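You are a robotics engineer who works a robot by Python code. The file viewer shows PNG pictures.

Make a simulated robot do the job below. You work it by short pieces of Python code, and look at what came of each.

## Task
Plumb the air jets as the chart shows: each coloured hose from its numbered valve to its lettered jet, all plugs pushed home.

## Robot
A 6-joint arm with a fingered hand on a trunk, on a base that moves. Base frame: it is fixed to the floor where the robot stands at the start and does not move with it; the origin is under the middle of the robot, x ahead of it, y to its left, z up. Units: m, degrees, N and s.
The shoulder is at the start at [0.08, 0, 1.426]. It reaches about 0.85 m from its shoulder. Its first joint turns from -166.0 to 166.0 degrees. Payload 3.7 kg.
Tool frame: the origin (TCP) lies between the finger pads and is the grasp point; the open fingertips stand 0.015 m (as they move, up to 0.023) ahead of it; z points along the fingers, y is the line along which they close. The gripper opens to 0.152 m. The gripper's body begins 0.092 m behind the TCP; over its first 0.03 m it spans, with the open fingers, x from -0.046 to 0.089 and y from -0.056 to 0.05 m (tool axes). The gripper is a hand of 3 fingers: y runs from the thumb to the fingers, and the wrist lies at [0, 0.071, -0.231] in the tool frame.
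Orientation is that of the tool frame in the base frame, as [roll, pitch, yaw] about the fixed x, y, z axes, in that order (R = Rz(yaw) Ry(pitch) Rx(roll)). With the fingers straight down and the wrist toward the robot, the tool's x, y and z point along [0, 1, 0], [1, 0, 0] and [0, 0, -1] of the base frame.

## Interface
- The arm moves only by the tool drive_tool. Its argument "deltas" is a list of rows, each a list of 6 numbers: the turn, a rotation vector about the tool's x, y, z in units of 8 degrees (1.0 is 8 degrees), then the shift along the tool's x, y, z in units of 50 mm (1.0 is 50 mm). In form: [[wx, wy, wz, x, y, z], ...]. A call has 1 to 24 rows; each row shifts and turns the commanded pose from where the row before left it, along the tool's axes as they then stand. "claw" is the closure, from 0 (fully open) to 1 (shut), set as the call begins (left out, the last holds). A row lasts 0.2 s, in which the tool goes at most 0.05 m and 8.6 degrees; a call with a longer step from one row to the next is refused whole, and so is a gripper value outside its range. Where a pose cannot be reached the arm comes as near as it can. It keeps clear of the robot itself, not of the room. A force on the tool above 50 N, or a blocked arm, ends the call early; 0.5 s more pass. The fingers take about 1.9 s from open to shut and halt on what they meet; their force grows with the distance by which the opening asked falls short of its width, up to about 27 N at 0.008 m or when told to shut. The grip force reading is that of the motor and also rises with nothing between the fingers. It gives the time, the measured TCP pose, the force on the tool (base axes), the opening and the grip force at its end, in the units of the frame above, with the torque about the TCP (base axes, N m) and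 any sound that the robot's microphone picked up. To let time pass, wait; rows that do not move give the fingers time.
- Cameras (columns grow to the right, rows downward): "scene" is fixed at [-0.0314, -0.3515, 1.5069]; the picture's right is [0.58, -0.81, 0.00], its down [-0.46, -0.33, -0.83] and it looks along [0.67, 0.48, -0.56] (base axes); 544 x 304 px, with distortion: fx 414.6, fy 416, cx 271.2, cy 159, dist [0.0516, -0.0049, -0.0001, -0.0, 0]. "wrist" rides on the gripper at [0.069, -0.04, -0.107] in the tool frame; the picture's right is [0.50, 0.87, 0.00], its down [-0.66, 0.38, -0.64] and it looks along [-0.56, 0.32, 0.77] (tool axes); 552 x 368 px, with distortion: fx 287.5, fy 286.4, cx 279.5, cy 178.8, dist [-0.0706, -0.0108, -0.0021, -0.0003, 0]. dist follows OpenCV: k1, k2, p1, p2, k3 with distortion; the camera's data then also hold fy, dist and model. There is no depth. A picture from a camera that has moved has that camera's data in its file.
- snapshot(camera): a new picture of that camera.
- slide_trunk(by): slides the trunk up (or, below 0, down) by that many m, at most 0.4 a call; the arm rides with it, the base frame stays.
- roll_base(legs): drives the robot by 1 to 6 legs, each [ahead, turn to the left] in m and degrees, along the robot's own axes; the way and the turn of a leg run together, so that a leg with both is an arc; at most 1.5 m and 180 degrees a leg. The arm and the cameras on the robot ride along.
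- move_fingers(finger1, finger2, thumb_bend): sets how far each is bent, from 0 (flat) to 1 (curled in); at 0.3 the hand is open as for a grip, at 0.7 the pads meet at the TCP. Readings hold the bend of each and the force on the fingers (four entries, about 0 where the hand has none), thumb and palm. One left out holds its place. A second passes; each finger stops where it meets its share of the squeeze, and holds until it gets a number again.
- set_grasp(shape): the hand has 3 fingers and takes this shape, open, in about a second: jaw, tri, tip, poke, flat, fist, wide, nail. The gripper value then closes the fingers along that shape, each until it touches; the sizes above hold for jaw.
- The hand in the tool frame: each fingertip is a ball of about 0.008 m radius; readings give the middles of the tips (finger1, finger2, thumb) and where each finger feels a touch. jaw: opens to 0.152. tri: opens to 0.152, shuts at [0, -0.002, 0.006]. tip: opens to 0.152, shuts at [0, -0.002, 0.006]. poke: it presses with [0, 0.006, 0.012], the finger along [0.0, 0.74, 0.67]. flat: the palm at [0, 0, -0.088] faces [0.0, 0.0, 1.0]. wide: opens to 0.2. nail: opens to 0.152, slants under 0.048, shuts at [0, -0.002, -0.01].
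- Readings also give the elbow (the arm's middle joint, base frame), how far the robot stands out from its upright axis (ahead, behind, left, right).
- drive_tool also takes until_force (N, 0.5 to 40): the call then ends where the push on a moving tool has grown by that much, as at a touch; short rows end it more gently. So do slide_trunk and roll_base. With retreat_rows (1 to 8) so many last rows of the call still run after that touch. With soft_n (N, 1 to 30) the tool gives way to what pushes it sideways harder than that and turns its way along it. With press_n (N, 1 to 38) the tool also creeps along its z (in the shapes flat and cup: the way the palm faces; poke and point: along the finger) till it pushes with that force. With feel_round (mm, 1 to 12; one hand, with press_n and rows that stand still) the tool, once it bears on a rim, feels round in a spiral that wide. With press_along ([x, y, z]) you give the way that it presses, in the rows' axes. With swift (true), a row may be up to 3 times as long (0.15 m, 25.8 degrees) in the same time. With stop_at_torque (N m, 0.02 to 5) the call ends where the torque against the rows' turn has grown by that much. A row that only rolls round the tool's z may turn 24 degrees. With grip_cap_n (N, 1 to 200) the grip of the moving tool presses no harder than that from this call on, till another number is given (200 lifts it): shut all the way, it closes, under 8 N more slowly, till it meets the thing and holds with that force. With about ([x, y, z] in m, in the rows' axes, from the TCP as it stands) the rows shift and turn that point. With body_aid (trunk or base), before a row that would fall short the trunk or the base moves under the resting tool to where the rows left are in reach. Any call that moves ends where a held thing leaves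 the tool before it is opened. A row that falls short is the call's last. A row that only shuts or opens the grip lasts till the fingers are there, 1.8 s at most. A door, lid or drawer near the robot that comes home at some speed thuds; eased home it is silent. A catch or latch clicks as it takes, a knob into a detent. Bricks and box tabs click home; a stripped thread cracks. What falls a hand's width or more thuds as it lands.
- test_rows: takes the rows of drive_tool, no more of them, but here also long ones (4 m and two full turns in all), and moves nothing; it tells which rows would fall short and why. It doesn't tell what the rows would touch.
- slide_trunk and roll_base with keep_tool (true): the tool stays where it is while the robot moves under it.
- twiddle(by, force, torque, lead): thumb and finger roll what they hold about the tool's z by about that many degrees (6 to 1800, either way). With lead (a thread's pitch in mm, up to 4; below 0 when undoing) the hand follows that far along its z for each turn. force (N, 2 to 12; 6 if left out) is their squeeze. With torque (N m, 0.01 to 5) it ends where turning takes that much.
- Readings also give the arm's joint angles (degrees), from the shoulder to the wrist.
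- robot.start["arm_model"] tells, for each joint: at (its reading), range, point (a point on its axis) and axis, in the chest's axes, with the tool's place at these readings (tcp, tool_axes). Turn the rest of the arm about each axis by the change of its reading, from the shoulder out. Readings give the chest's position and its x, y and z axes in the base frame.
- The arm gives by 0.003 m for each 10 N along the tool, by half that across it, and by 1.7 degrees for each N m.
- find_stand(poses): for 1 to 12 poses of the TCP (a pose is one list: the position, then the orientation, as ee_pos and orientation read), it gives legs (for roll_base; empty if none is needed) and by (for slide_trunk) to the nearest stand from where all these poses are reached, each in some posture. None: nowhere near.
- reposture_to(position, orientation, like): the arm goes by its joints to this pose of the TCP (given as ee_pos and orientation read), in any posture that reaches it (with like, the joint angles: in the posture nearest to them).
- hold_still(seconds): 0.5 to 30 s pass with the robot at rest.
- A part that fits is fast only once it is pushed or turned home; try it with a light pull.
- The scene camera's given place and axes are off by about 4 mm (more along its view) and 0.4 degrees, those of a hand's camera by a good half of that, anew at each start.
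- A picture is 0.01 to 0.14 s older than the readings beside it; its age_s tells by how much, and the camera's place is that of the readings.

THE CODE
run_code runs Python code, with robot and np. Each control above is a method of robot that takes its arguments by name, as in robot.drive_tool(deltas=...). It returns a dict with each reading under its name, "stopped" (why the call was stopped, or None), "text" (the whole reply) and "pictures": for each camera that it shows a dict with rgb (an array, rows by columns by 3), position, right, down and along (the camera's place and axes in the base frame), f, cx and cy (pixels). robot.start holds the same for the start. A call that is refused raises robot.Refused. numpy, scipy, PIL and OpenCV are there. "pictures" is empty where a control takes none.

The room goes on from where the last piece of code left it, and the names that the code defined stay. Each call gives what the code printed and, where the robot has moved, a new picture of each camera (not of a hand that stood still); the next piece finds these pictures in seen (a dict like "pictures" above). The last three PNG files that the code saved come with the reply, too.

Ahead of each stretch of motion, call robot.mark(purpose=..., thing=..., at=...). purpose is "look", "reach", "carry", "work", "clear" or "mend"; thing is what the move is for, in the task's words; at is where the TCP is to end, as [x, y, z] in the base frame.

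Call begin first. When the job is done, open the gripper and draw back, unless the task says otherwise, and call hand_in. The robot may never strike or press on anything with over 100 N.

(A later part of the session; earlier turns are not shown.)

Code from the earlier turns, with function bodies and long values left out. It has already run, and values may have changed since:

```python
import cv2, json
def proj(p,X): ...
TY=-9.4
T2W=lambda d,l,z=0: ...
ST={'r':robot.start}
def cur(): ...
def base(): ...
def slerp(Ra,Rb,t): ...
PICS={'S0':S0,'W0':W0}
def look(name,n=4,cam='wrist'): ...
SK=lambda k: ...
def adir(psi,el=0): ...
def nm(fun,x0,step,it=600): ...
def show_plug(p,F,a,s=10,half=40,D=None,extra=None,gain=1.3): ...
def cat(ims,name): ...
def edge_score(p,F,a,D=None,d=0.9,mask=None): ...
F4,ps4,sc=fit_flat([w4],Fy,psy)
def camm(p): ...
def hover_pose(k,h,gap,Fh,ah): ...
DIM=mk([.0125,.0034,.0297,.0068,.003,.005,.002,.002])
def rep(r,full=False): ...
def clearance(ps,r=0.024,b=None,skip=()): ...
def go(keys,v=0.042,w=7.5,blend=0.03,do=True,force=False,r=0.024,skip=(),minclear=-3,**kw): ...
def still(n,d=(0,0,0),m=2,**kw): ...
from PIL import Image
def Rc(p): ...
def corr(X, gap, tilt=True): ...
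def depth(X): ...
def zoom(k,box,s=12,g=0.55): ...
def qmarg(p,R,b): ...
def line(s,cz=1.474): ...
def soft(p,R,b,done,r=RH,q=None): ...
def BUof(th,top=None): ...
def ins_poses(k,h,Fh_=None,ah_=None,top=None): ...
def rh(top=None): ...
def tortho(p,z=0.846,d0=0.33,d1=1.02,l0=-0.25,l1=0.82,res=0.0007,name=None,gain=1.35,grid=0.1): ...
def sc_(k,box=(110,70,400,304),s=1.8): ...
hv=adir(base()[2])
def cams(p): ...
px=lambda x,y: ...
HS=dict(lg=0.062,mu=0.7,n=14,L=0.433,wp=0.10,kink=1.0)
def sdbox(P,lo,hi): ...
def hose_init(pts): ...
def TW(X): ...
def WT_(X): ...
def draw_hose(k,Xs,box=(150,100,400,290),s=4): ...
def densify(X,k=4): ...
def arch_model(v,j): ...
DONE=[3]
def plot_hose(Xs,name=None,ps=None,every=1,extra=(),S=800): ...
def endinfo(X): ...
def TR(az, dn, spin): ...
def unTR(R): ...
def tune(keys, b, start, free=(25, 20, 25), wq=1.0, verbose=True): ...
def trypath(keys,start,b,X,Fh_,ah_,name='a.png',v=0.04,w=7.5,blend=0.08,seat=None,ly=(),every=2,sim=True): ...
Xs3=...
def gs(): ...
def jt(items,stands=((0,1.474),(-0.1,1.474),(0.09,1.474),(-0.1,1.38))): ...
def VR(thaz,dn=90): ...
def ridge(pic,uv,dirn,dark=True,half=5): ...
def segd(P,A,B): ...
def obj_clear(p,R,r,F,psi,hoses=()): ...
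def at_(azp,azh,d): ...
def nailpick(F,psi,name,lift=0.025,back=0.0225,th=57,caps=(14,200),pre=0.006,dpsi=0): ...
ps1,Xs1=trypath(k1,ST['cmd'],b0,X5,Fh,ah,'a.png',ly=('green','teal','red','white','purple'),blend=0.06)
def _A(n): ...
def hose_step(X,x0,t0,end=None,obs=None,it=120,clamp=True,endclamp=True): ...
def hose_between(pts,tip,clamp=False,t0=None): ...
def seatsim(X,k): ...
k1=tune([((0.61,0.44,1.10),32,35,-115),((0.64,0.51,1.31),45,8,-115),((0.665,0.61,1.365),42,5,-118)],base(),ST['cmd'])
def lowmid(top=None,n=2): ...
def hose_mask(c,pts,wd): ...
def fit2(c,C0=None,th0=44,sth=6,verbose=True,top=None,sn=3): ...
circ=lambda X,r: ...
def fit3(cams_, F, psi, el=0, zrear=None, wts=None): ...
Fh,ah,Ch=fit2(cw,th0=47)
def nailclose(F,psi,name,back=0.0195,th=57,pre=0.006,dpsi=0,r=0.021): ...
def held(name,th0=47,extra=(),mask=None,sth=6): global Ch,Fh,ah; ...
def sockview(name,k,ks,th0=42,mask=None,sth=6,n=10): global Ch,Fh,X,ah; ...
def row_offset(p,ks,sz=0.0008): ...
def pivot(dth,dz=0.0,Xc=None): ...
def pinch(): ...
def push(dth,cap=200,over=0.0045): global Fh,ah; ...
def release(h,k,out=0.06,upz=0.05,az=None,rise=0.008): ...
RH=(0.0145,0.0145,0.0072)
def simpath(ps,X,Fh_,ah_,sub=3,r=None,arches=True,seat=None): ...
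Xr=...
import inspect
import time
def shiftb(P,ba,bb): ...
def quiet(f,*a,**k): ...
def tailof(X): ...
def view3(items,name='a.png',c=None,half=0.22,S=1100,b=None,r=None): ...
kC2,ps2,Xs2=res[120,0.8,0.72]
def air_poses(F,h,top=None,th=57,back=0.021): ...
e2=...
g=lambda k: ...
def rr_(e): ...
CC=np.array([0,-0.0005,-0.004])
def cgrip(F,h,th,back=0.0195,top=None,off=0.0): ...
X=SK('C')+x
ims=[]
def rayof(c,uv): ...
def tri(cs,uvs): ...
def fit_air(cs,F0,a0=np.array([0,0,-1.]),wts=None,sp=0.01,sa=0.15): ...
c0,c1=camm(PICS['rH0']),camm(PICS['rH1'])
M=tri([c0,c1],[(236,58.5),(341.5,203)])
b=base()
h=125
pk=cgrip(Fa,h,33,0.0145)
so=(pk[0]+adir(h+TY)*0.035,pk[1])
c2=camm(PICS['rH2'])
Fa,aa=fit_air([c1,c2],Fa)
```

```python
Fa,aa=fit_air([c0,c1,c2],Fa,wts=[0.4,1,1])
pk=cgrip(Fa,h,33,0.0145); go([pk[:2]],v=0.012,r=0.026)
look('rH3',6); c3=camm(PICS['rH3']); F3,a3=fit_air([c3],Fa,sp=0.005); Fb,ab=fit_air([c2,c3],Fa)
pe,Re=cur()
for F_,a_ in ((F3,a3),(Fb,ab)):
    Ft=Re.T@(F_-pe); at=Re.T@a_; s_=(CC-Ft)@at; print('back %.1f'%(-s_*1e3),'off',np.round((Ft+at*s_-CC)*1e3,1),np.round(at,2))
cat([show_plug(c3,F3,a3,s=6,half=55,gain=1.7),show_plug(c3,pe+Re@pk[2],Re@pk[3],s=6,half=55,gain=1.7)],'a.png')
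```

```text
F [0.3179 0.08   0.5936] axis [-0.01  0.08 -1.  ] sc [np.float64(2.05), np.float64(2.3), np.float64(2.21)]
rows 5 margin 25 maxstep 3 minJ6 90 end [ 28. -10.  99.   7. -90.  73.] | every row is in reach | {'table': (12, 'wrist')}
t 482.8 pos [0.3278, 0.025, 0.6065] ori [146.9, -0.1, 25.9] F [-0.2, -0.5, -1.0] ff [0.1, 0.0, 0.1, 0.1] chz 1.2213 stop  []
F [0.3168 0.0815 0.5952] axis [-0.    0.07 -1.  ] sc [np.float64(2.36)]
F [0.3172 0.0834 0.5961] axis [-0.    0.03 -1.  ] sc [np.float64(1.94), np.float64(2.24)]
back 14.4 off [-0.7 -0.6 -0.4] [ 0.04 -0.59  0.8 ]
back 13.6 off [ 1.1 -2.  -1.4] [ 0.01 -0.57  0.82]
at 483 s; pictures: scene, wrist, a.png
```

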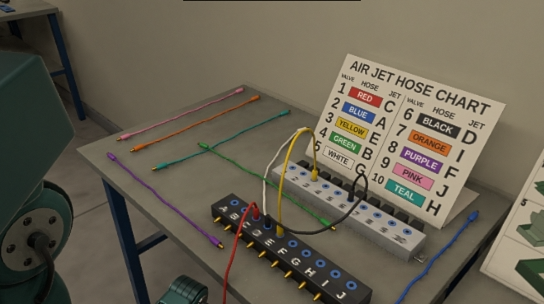

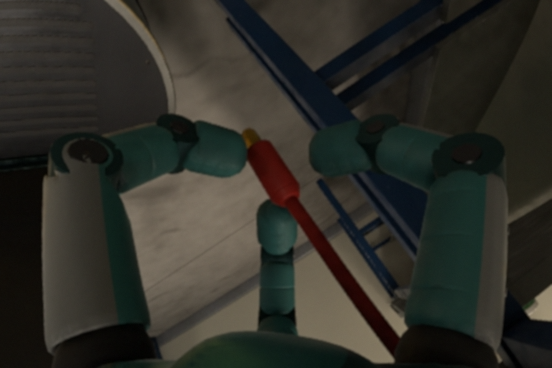

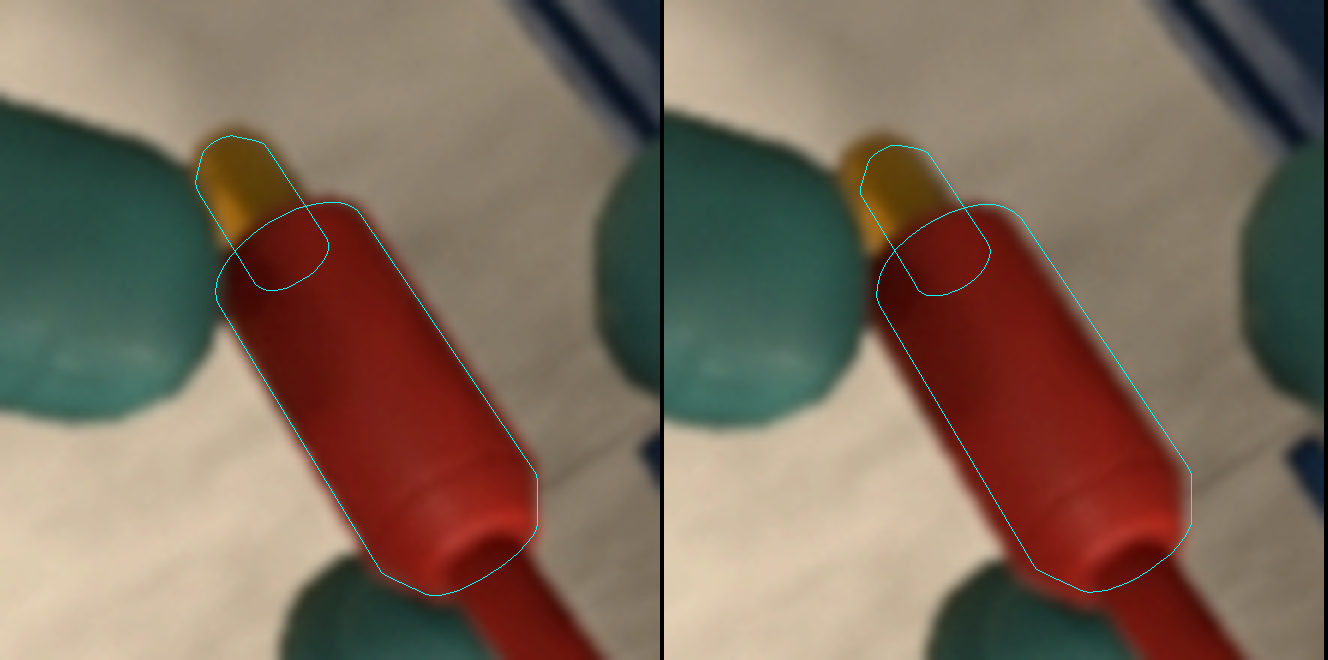

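```python
still(6,(0,0,0),claw=1.0,grip_cap_n=9); gs(); print(ST['r']['bend'])
def fitc(c,th0=15,back0=0.016,top=None,verbose=True,sth=12):
    # plug held near the middle of the pinch
    pe,Re=c['ee']
    def ax(x):
        B=BUof(x[1],top or ST['top']); a_=B[0]*np.cos(np.radians(x[2]))+B[1]*np.sin(np.radians(x[2])); C_=CC+[x[3],x[4],0]; return C_+a_*x[0],a_,C_
    def fun(x):
        F_,a_,_=ax(x); return -edge_score(c,pe+Re@F_,Re@a_)+0.01*(((x[1]-th0)/sth)**2+(x[2]/5)**2+(x[3]/0.0012)**2+(x[4]/0.002)**2+((x[0]-back0)/0.005)**2)
    best=sorted((nm(fun,np.array([back0+b_,t_,0,0,0]),np.array([0.001,3.0,2.0,0.0007,0.0007]),170) for b_ in (-0.003,0,0.003) for t_ in (th0-10,th0,th0+10)),key=lambda t:t[1])
    x,v=nm(fun,best[0][0],np.array([0.0004,1,1.0,0.0003,0.0003]),300); F_,a_,C_=ax(x)
    if verbose: print('back %.1f theta %.1f ntilt %.1f off %.1f %.1f sc %.2f tip'%(x[0]*1e3,x[1],x[2],x[3]*1e3,x[4]*1e3,-v),np.round((F_+a_*DIM['lb'])*1e3,1))
    return F_,a_,C_
def heldc(name,th0=15,back0=0.016,sth=12):
    global Fh,ah,Ch
    c=camm(look(name,8)); Fh,ah,Ch=fitc(c,th0,back0,sth=sth); pe,Re=cur()
    c_=proj(c,pe+Re@Fh-Re@ah*0.008); b_=(int(c_[0]-55),int(c_[1]-55))
    cat([show_plug(c,pe+Re@Fh,Re@ah,s=6,half=55,gain=1.7),zoom(name,(b_[0],b_[1],b_[0]+110,b_[1]+110),6,0.5)],'a.png')
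heldc('rH4',20,0.015)
```

```text
t 485.2 pos [0.3278, 0.0252, 0.6066] ori [146.9, -0.1, 25.9] F [0.2, -0.3, 0.4] ff [6.9, 7.4, 4.2, 0.0] chz 1.2213 stop  ['mean force: [0.07, -0.06, -0.01]']
[6.9, 7.4, 4.2] [[10.2, 6.2, -10.1], [-11.7, 6.7, -9.7], [0.0, -13.1, -11.3]] [[5.0, 2.8, -11.5], [-6.5, 3.9, -11.1], [-0.4, -7.8, -8.7]]
[0.74, 0.73, 0.59]
back 12.3 theta 13.6 ntilt -1.5 off -1.6 -0.3 sc 1.87 tip [-2.3 -6.6 20.1]
at 485 s; pictures: scene, wrist, a.png
```

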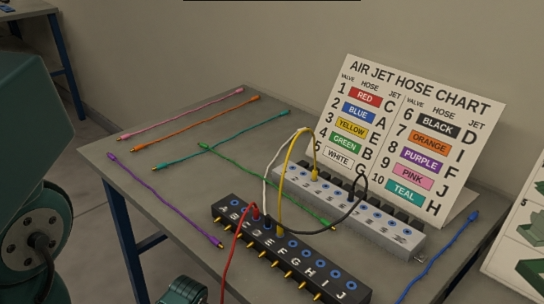

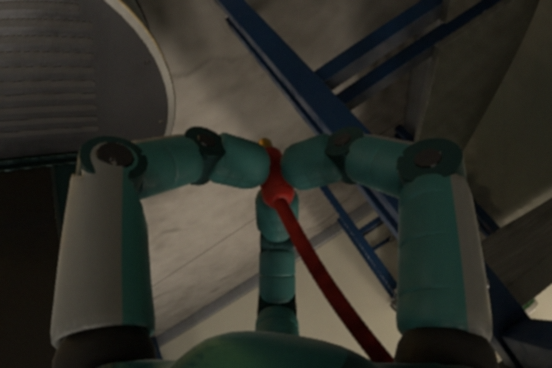

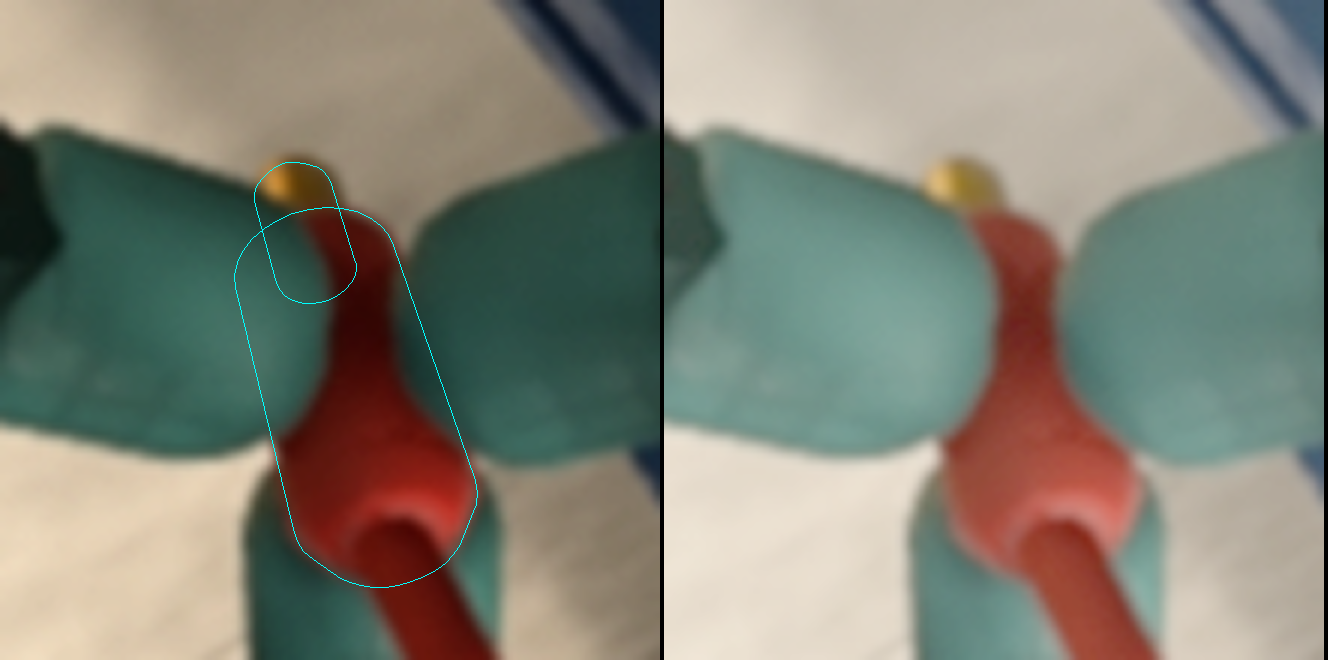

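```python
def insc(k,h,Fh_=None,ah_=None):
    Fh_=Fh if Fh_ is None else Fh_; ah_=ah if ah_ is None else ah_
    return [hover_pose(k,h,g,Fh_,ah_) for g in (0.04,0.005,-0.0125)]
jt([('v1 %d'%h_,insc('1',h_)) for h_ in (75,90,105,120,135)],((-0.08,1.47),(0.0,1.47),(0.05,1.47),(0.09,1.47)))
for h_ in (75,90,105,120): P=insc('1',h_); print(h_,clearance(P,RH,line(0.05)),soft(*P[-1],line(0.05),DONE,RH))
b=base(); print(b,unTR(cur()[1]))
```

```text
v1 75          21   43   38   42   25  -69  107    |  26   50   24   67   25  -82  105    |  21   56   18   76   26  -88  102    |  17   60   14   82   26  -91   98    
v1 90          17   43   39   39   27  -74   92    |  20   50   25   65   26  -88   91    |  14   56   19   75   27  -94   88    |  11   61   15   81   27  -98   84    
v1 105         10   43   41   36   27  -80   78    |  14   50   26   64   26  -94   77    |   8   56   20   74   26 -100   74    |   4   61   16   80   25 -104   71    
v1 120        -99   43   43   32   25  -84   64    |   8   50   27   62   24 -100   63    |   2   56   21   72   24 -106   60    |  -2   60   17   79   23 -110   56    
v1 135        -99   43   45   27   22  -88   50    |   2   50   28   61   21 -105   49    |  -3   55   21   71   20 -111   45    |  -7   60   17   77   18 -115   41    
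75 {'valves': (8, 'th'), 'plugs': (37, 'f1')} (np.float64(-0.03986989599518308), 'f1', 3)
90 {'valves': (8, 'th')} (np.float64(-0.050427592107095257), 'f1', 3)
105 {'valves': (8, 'th')} (np.float64(-0.048163182276790145), 'f2', 3)
120 {'valves': (8, 'th'), 'plugs': (36, 'f2')} (np.float64(-0.037297620037490806), 'f2', 3)
(0.0035, 0.0025, np.float64(36.185763819977026), 1.2213) [ -54.5   56.9 -179.8]
at 485 s; pictures: none, as the robot has not moved
```

```python
HS['stiff']=True; HS['seatclamp']=True
pe,Re=cur(); b=base(); J_=WT_(pe+Re@(Fh-ah*0.0297)); s_=WT_(SK('C'))
Xr=hose_between([J_,J_+[0.005,0,0.1],(0.335,0.11,0.80),(0.37,0.13,0.89),(0.44,0.155,0.94),s_+[0,0,0.0297]],s_-[0,0,0.0103],clamp=True,t0=WT_(-Re@ah))
Rm=TR(-70,62,-180)
k1=[(T2W(0.28,0.13,0.63),slerp(Re,Rm,0.4)),(T2W(0.255,0.22,0.70),Rm)]
ps1,Xs1=trypath(k1,ST['cmd'],b,Xr,Fh,ah,name=None,seat='C')
bu=(b[0],b[1],b[2],1.474); e1=shiftb(ps1[-1],b,bu)
Xs2=simpath([(ps1[-1][0]+(e1[0]-ps1[-1][0])*u,Rm) for u in np.linspace(0,1,8)],Xs1[-1],Fh,ah,seat='C')
bf=(b[0]+0.32*np.cos(np.radians(b[2])),b[1]+0.32*np.sin(np.radians(b[2])),b[2],1.474); e2=shiftb(e1,bu,bf)
pr=[(e1[0]+(e2[0]-e1[0])*u,Rm) for u in np.linspace(0,1,10)]; print(clearance(pr,RH,bf),WT_(e1[0]),WT_(e2[0]),[round(soft(p_,R_,bf,DONE,RH)[0]*1e3) for p_,R_ in pr])
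Xs3=simpath(pr,Xs2[-1],Fh,ah,seat='C')
hv=hover_pose('1',82,0.02,Fh,ah)
k3=[(T2W(0.62,0.36,0.96),slerp(Rm,hv[1],0.7)),(hv[0]+[0,0,0.02],hv[1]),hv]
ps4,Xs4=trypath(k3,e2,bf,Xs3[-1],Fh,ah,name=None,seat='C')
plot_hose(Xs1+Xs2+Xs3+Xs4,'b.png',every=2)
view3([(ps1[-1],Xs1[-1]),(e1,Xs2[-1]),(ps4[-1],Xs4[-1])],'a.png')
```

```text
Traceback (most recent call last):
  File "code287", line 3, in <module>
    Xr=hose_between([J_,J_+[0.005,0,0.1],(0.335,0.11,0.80),(0.37,0.13,0.89),(0.44,0.155,0.94),s_+[0,0,0.0297]],s_-[0,0,0.0103],clamp=True,t0=WT_(-Re@ah))
  File "code205", line 61, in hose_between
    for i in range(4): X=hose_step(X,pts[0],np.array([0,0,1.]) if t0 is None else t0,end=(pts[-1],pts[-1]+d*0.04),clamp=clamp,it=300,endclamp=False)
                         ~~~~~~~~~^^^^^^^^^^^^^^^^^^^^^^^^^^^^^^^^^^^^^^^^^^^^^^^^^^^^^^^^^^^^^^^^^^^^^^^^^^^^^^^^^^^^^^^^^^^^^^^^^^^^^^^^^^^^^^^^^^
AttributeError: 'tuple' object has no attribute 'minimize'
at 485 s; pictures: none, as the robot has not moved
```

```python
import scipy.optimize as so
Xr=hose_between([J_,J_+[0.005,0,0.1],(0.335,0.11,0.80),(0.37,0.13,0.89),(0.44,0.155,0.94),s_+[0,0,0.0297]],s_-[0,0,0.0103],clamp=True,t0=WT_(-Re@ah))
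Rm=TR(-70,62,-180)
k1=[(T2W(0.28,0.13,0.63),slerp(Re,Rm,0.4)),(T2W(0.255,0.22,0.70),Rm)]
ps1,Xs1=trypath(k1,ST['cmd'],b,Xr,Fh,ah,name=None,seat='C')
bu=(b[0],b[1],b[2],1.474); e1=shiftb(ps1[-1],b,bu)
Xs2=simpath([(ps1[-1][0]+(e1[0]-ps1[-1][0])*u,Rm) for u in np.linspace(0,1,8)],Xs1[-1],Fh,ah,seat='C')
bf=(b[0]+0.32*np.cos(np.radians(b[2])),b[1]+0.32*np.sin(np.radians(b[2])),b[2],1.474); e2=shiftb(e1,bu,bf)
pr=[(e1[0]+(e2[0]-e1[0])*u,Rm) for u in np.linspace(0,1,10)]; print(clearance(pr,RH,bf),WT_(e1[0]),WT_(e2[0]),[round(soft(p_,R_,bf,DONE,RH)[0]*1e3) for p_,R_ in pr])
Xs3=simpath(pr,Xs2[-1],Fh,ah,seat='C')
hp=hover_pose('1',82,0.02,Fh,ah)
k3=[(T2W(0.62,0.36,0.96),slerp(Rm,hp[1],0.7)),(hp[0]+[0,0,0.02],hp[1]),hp]
ps4,Xs4=trypath(k3,e2,bf,Xs3[-1],Fh,ah,name=None,seat='C')
plot_hose(Xs1+Xs2+Xs3+Xs4,'b.png',every=2)
view3([(ps1[-1],Xs1[-1]),(e1,Xs2[-1]),(ps4[-1],Xs4[-1])],'a.png')
```

```text
rows 6 margin 11 maxstep 11 minJ6 90 end [  -3.   -4.  114.   11. -104.  122.]
marg [7, 6, 4, 5, 8, 11, 10]
soft [-100, -100, -100, -100, -100, -100, -100]
{'table': (21, 'wrist')}
{} [0.255  0.22   0.9527] [0.4789 0.4486 0.9527] [-100, -100, -100, -100, -100, -100, -100, -100, -100, -100]
rows 10 margin 11 maxstep 9 minJ6 92 end [ 54.  19.  77.  26. -92.  97.]
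marg [10, 10, 11, 11, 12, 13, 14, 15, 17, 20, 23]
soft [-100, -100, -100, -100, -100, -100, -100, -95, -67, -47, -46]
{}
at 485 s; pictures: b.png, a.png
```

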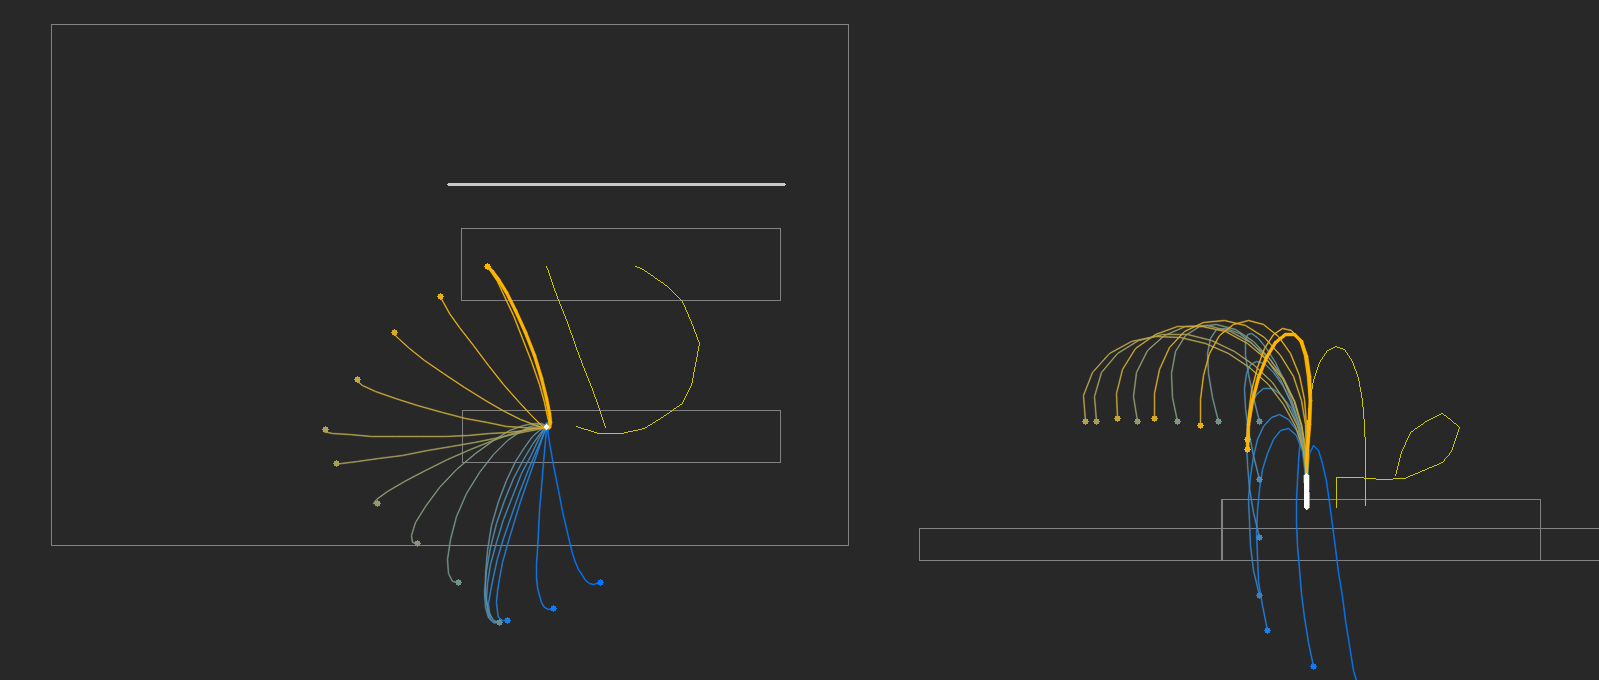

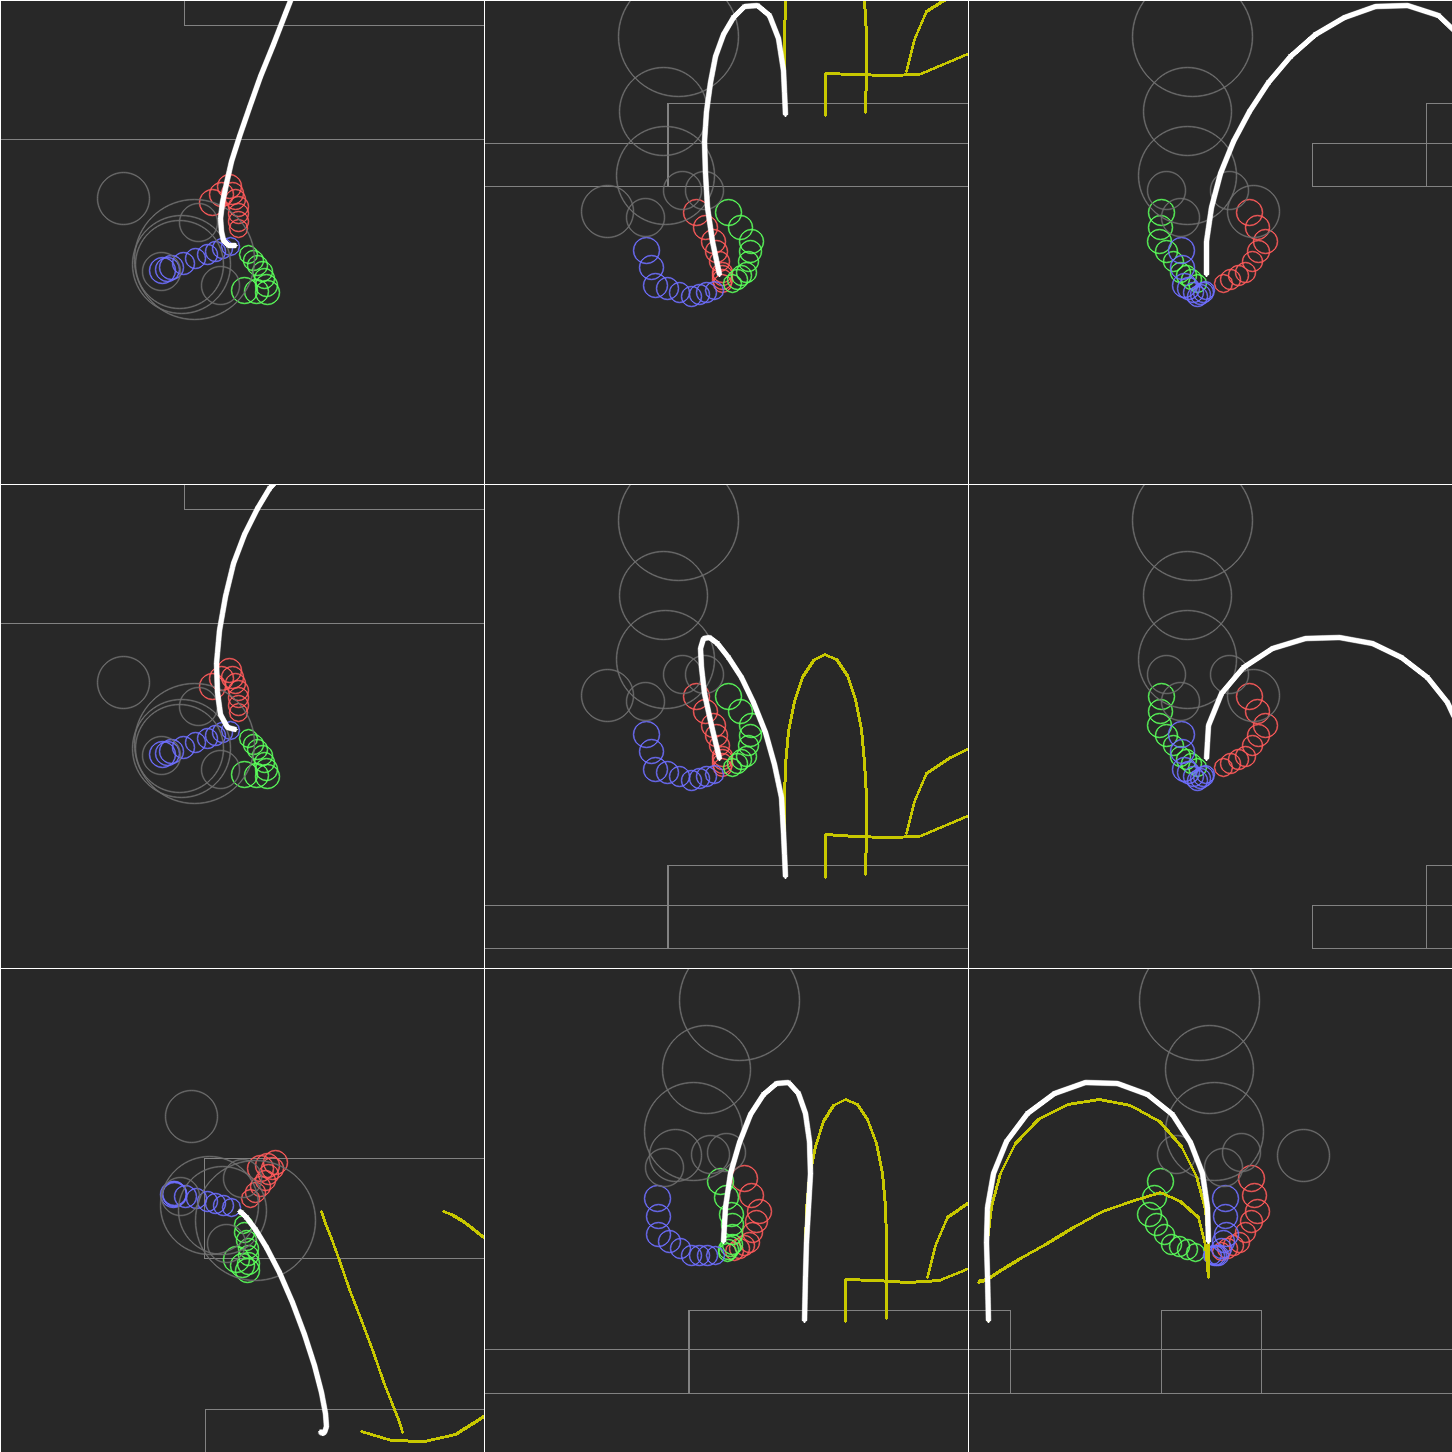

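```python
Rm=TR(-55,62,-180)
robot.mark(purpose='carry',thing='red hose, second plug to valve 1',at=[float(x) for x in hp[0]])
k1=[(T2W(0.285,0.14,0.63),slerp(Re,Rm,0.4)),(T2W(0.258,0.245,0.70),Rm)]
go(k1,v=0.035,r=RH,blend=0.04,claw=1.0,grip_cap_n=18); gs()
rep(robot.slide_trunk(by=0.253)); ST['cmd']=cur(); gs()
heldc('rH5',13,0.0125); look('rH5s',3,'scene')
def big(k,name='b.png',g=1.2,f=2.5): Image.fromarray(cv2.resize(np.clip(PICS[k]['rgb']*g,0,255).astype(np.uint8),None,fx=f,fy=f,interpolation=cv2.INTER_CUBIC)).save(name)
big('rH5s')
```

```text
rows 8 margin 9 maxstep 6 minJ6 90 end [  -7.   -2.  112.   12. -106.  111.] | every row is in reach | {'table': (18, 'wrist')}
t 487.4 pos [0.2938, 0.2012, 0.6992] ori [151.8, 0.2, 25.7] F [0.1, 0.3, 0.2] ff [13.7, 14.2, 11.7, 0.0] chz 1.2213 stop  []
[13.7, 14.2, 11.7] [[9.4, 5.1, -10.7], [-11.3, 7.2, -11.4], [0.0, -13.1, -11.3]] [[5.1, 2.3, -10.0], [-7.0, 4.1, -10.0], [-0.9, -7.3, -7.9]]
t 491.0 pos [0.294, 0.2005, 0.9522] ori [151.8, 0.1, 25.6] F [-0.6, -0.1, 0.7] ff [13.3, 14.7, 11.8, 0.0] chz 1.4709 stop  []
[13.3, 14.7, 11.8] [[9.4, 5.1, -10.7], [-11.3, 7.2, -11.4], [0.0, -13.1, -11.3]] [[5.5, 3.2, -11.1], [-6.6, 4.1, -9.1], [-1.0, -6.9, -8.3]]
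back 11.5 theta 10.0 ntilt -0.5 off -1.5 -0.1 sc 1.80 tip [-1.7 -4.7 19.7]
at 491 s; pictures: scene, wrist, a.png, b.png
```

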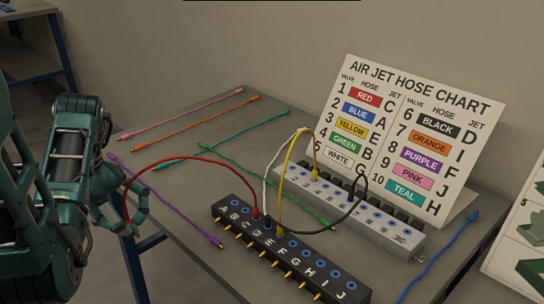

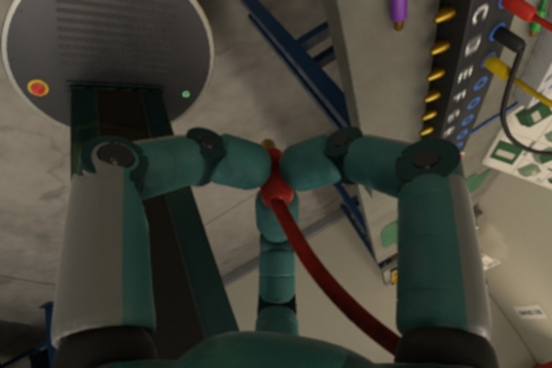

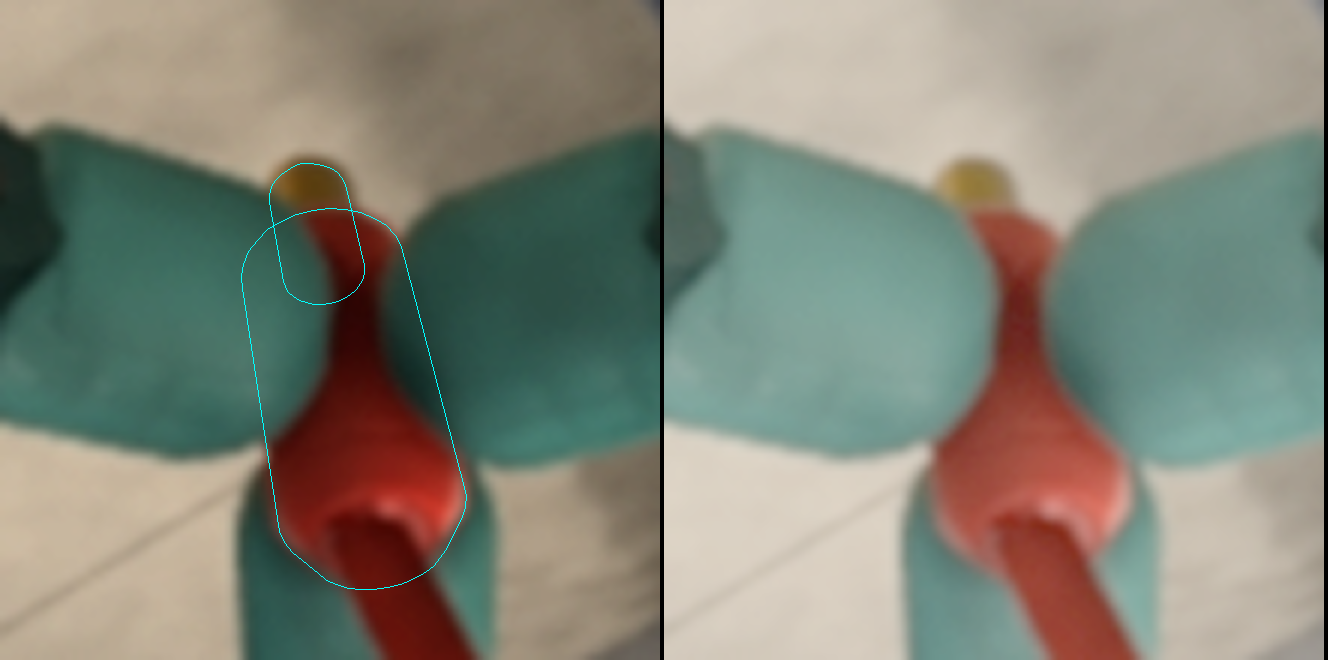

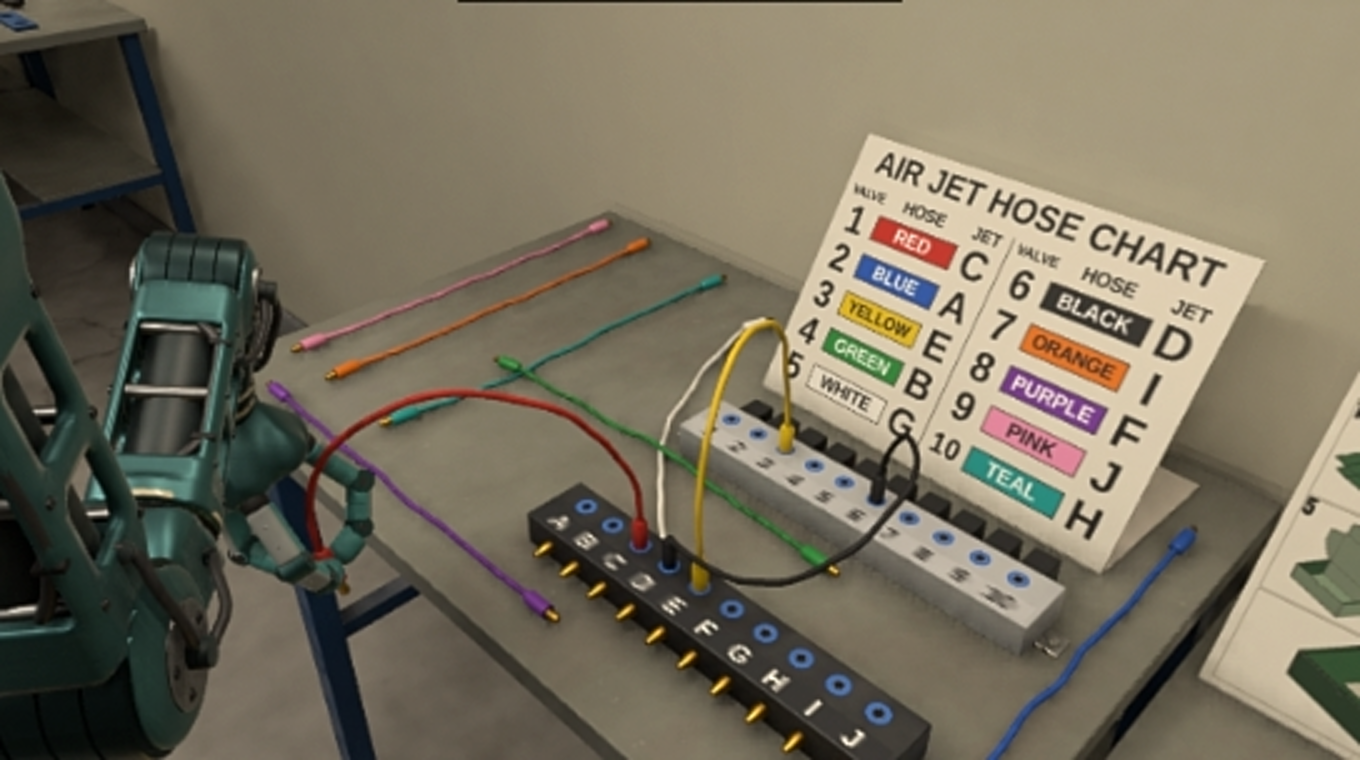

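```python
def sockc(name,k,ks,th0=10,back0=0.012,n=10,sth=6):
    global Fh,ah,Ch,X
    w=look(name,n); c=camm(w)
    Fh,ah,Ch=fitc(c,th0,back0,sth=sth); x,v=row_offset(c,ks); X=SK(k)+x; print('row',np.round(x*1e3,1),round(v,2)); pe,Re=cur(); depth(X)
    print('tilt %.1f'%np.degrees(np.arccos(-(Re@ah)[2])),np.round(WT_(Re@ah),2))
    T=pe+Re@(Fh+ah*DIM['lb']); ex=[circ(SK(j)+x,0.0095) for j in set(ks)|{k}]+[circ(X,0.0048),[T,[T[0],T[1],X[2]]]]
    c_=proj(c,pe+Re@Fh-Re@ah*0.008); b_=(int(c_[0]-60),int(c_[1]-60))
    cat([show_plug(c,pe+Re@Fh,Re@ah,s=6,half=60,gain=1.5,extra=ex),zoom(name,(b_[0],b_[1],b_[0]+120,b_[1]+120),6,0.5)],'a.png')
print(ST['r']['elbow'])
rep(robot.roll_base(legs=[[0.32,0]])); ST['cmd']=cur(); gs(); print(base(),WT_(cur()[0]))
hp=hover_pose('1',80,0.02,Fh,ah)
go([(T2W(0.62,0.37,0.96),slerp(cur()[1],hp[1],0.7)),(hp[0]+[0,0,0.02],hp[1]),hp],r=RH,blend=0.06); gs()
sockc('r1a','1',['1','2']); look('r1as',3,'scene'); big('r1as')
```

```text
[0.081, 0.0656, 1.1295]
t 493.8 pos [0.5528, 0.3903, 0.9527] ori [151.8, 0.1, 25.8] F [-0.2, 0.7, 0.5] ff [13.5, 15.0, 12.2, 0.1] chz 1.4727 stop  []
[13.5, 15.0, 12.2] [[9.4, 5.1, -10.7], [-11.3, 7.2, -11.4], [0.0, -13.1, -11.3]] [[5.1, 3.7, -10.3], [-6.6, 4.1, -10.0], [-1.5, -7.2, -8.2]]
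(0.2611, 0.1927, np.float64(36.35424955242409), 1.4727) [0.4816 0.4753 0.9527]
rows 11 margin 9 maxstep 8 minJ6 94 end [ 57.  20.  75.  30. -94.  94.] | every row is in reach | {}
t 496.6 pos [0.7266, 0.1221, 0.9155] ori [169.9, -0.3, -21.8] F [0.8, -0.1, -0.3] ff [12.6, 14.3, 12.0, 0.0] chz 1.4726 stop  []
[12.6, 14.3, 12.0] [[9.4, 5.1, -10.7], [-11.3, 7.2, -11.4], [0.0, -13.1, -11.3]] [[5.3, 1.9, -10.6], [-7.2, 2.9, -9.2], [-1.5, -8.4, -8.3]]
back 10.6 theta 8.4 ntilt -0.9 off -1.0 -0.6 sc 1.73 tip [-1.3 -4.5 18.9]
row [-0.4  0.5 -0.1] 0.7
tip rel [-0.6 -0.6 20.8]
tilt 1.8 [-0.02 -0.03 -1.  ]
at 497 s; pictures: scene, wrist, a.png, b.png
```

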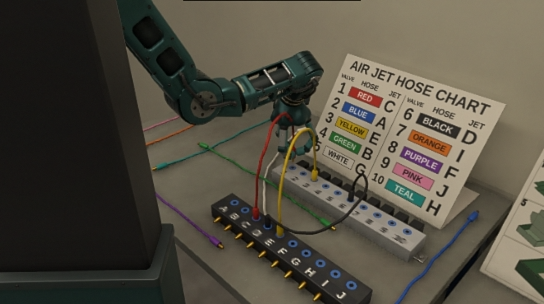

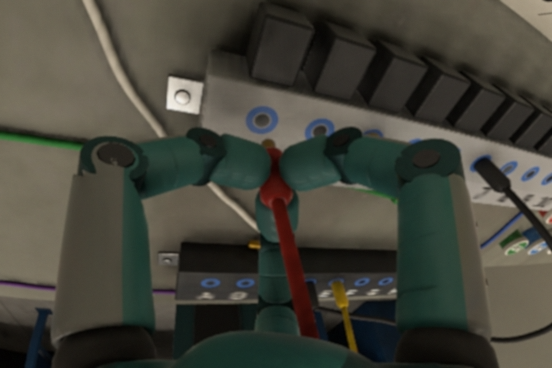

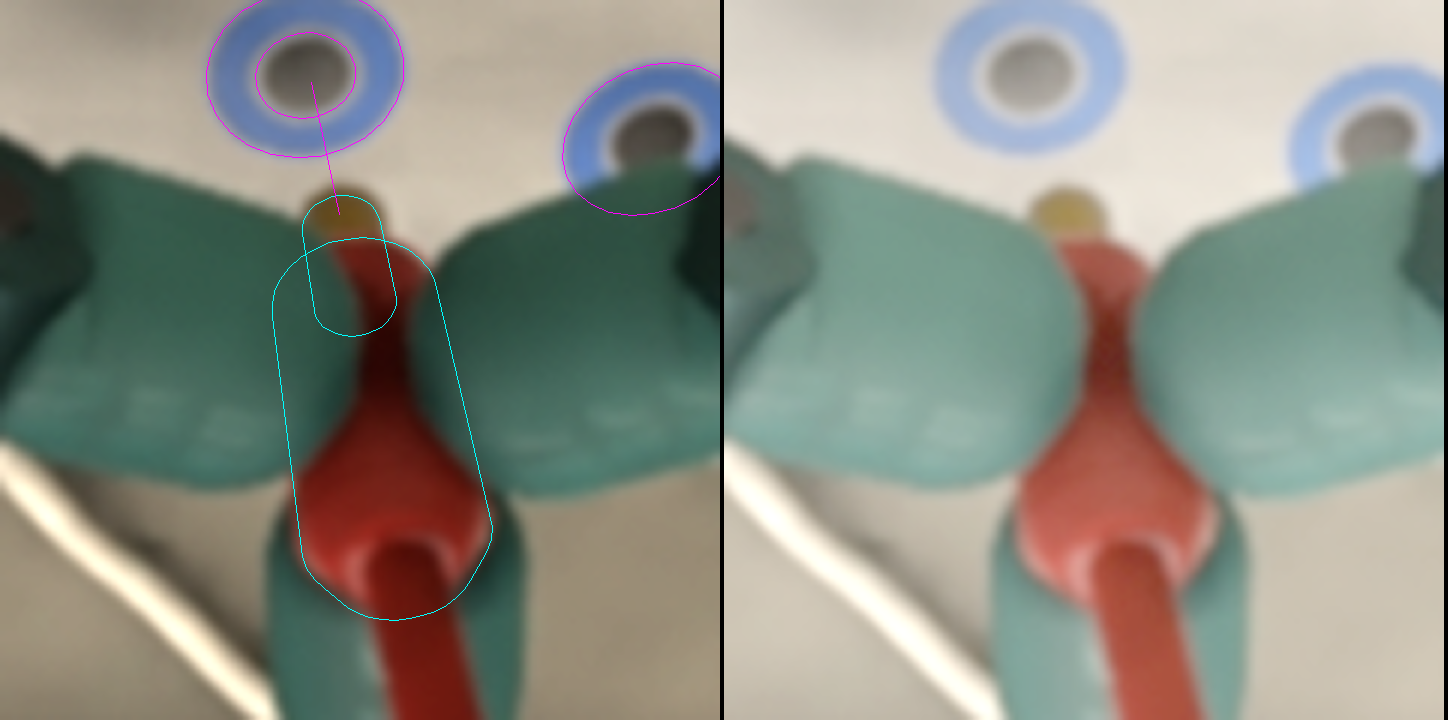

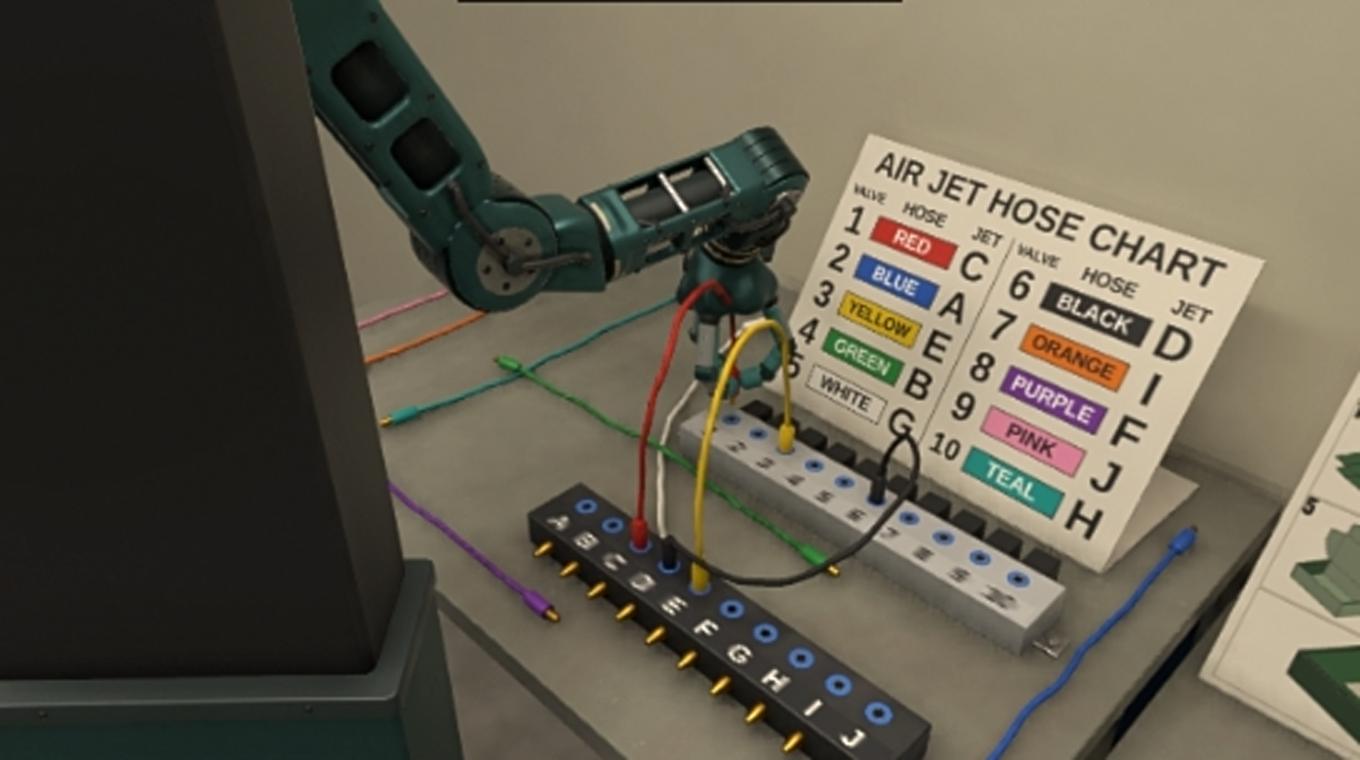

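```python
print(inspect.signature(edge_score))
D0=dict(DIM)
def setD(x): 
    D=dict(D0); D.update(lb=x[0],rb=x[1],tc=abs(x[2]),rt=min(abs(x[3]),x[1]),ch=abs(x[4]),rr=x[5],L=x[6]); return D
for c,F_,a_ in ((c3,F3,a3),(c1,Fa,aa)):
    def fun(x):
        DIM.update(setD(x[:7])); a2=a_+[x[10],x[11],0]; a2/=np.linalg.norm(a2); return -edge_score(c,F_+x[7:10],a2)+0.01*((x[7:10]/0.002)**2).sum()
    x0=np.r_[[D0[k] for k in ('lb','rb','tc','rt','ch','rr','L')],np.zeros(5)]
    x,v=nm(fun,x0,np.r_[np.full(7,0.0006),np.full(3,0.0005),0.02,0.02],900); x,v=nm(fun,x,np.r_[np.full(7,0.0004),np.full(3,0.0005),0.02,0.02],900); print(np.round(x[:10]*1e3,2),v,fun(x0))
DIM.update(D0)
```

```text
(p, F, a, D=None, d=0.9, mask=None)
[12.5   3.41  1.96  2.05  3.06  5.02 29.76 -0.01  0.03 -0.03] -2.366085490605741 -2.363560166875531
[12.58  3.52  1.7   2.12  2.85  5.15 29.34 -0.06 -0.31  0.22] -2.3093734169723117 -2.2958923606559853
at 497 s; pictures: none, as the robot has not moved
```

```python
robot.mark(purpose='work',thing='red hose, plug into valve 1',at=[float(x) for x in SK('1')+[0,0,0.007]])
go([corr(X,0.003)],v=0.008,w=4,r=RH); gs(); sockc('r1b','1',['1','2'],8,0.011)
print(clearance([corr(X,-0.0125)],RH))
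```

```text
rows 4 margin 22 maxstep 1 minJ6 90 end [ 58.  20.  71.  32. -90.  91.] | every row is in reach | {'valves': (23, 'th')}
t 497.9 pos [0.7277, 0.1231, 0.8978] ori [171.8, -1.2, -21.9] F [-0.3, 0.4, -0.9] ff [12.6, 15.1, 12.2, 0.0] chz 1.4726 stop  []
[12.6, 15.1, 12.2] [[9.4, 5.1, -10.7], [-11.3, 7.2, -11.4], [0.0, -13.1, -11.3]] [[4.4, 2.0, -9.9], [-7.4, 3.0, -8.9], [-1.0, -8.0, -9.1]]
back 8.9 theta -0.2 ntilt -6.4 off -0.6 0.4 sc 1.73 tip [-3.  -0.  17.2]
row [ 0.9  1.6 -0.1] 0.27
tip rel [-3.5 -3.5  5.3]
tilt 9.9 [-0.12 -0.12 -0.99]
{'valves': (5, 'f2'), 'plugs': (39, 'f1')}
at 498 s; pictures: scene, wrist, a.png
```

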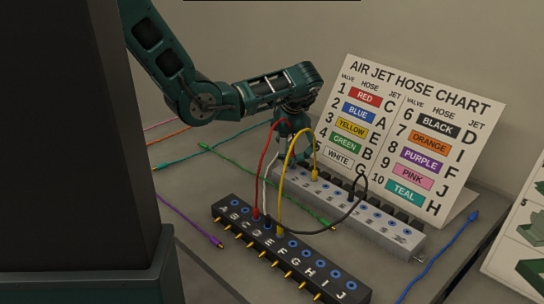

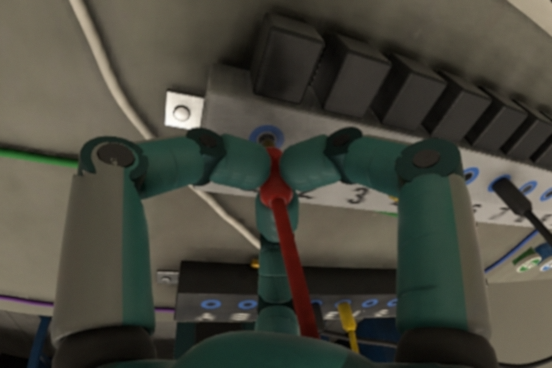

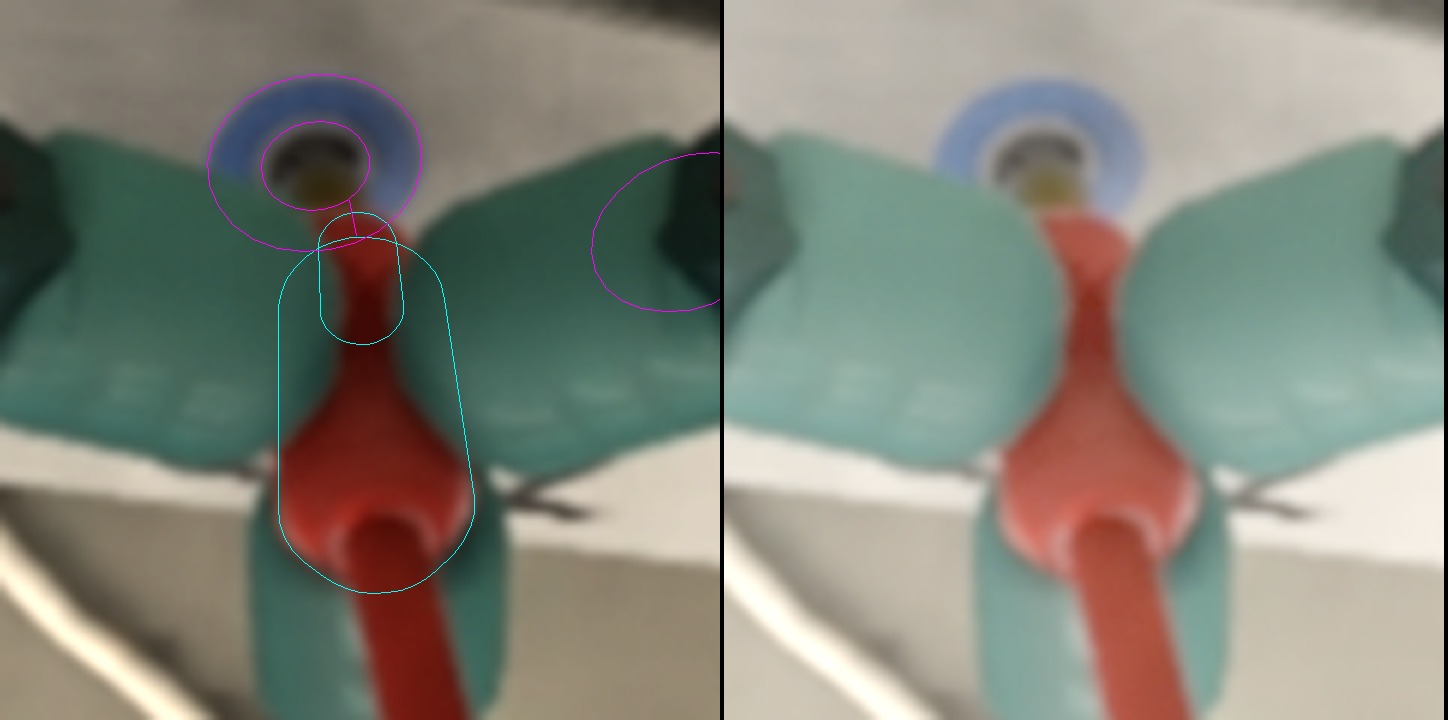

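```python
ca=camm(PICS['r1a']); Fh,ah,Ch=fitc(ca,10,0.012,sth=6); x,v=row_offset(ca,['1','2']); X=SK('1')+x
def overlay(name,k,ks=()):
    c=camm(PICS[name]); pe,Re=c['ee']; T=pe+Re@(Fh+ah*DIM['lb']); print('tip rel',np.round((T-X)*1e3,1),'tilt %.1f'%np.degrees(np.arccos(-(Re@ah)[2])))
    ex=[circ(X,0.0095),circ(X,0.0048),[T,[T[0],T[1],X[2]]]]+[circ(SK(j)+X-SK(k),0.0095) for j in ks]
    c_=proj(c,pe+Re@Fh-Re@ah*0.008); b_=(int(c_[0]-60),int(c_[1]-60))
    cat([show_plug(c,pe+Re@Fh,Re@ah,s=6,half=60,gain=1.5,extra=ex),zoom(name,(b_[0],b_[1],b_[0]+120,b_[1]+120),6,0.5)],'a.png')
overlay('r1b','1')
```

```text
back 10.6 theta 8.4 ntilt -0.9 off -1.0 -0.6 sc 1.73 tip [-1.3 -4.5 18.9]
tip rel [1.  0.9 3.1] tilt 0.4
at 498 s; pictures: a.png
```

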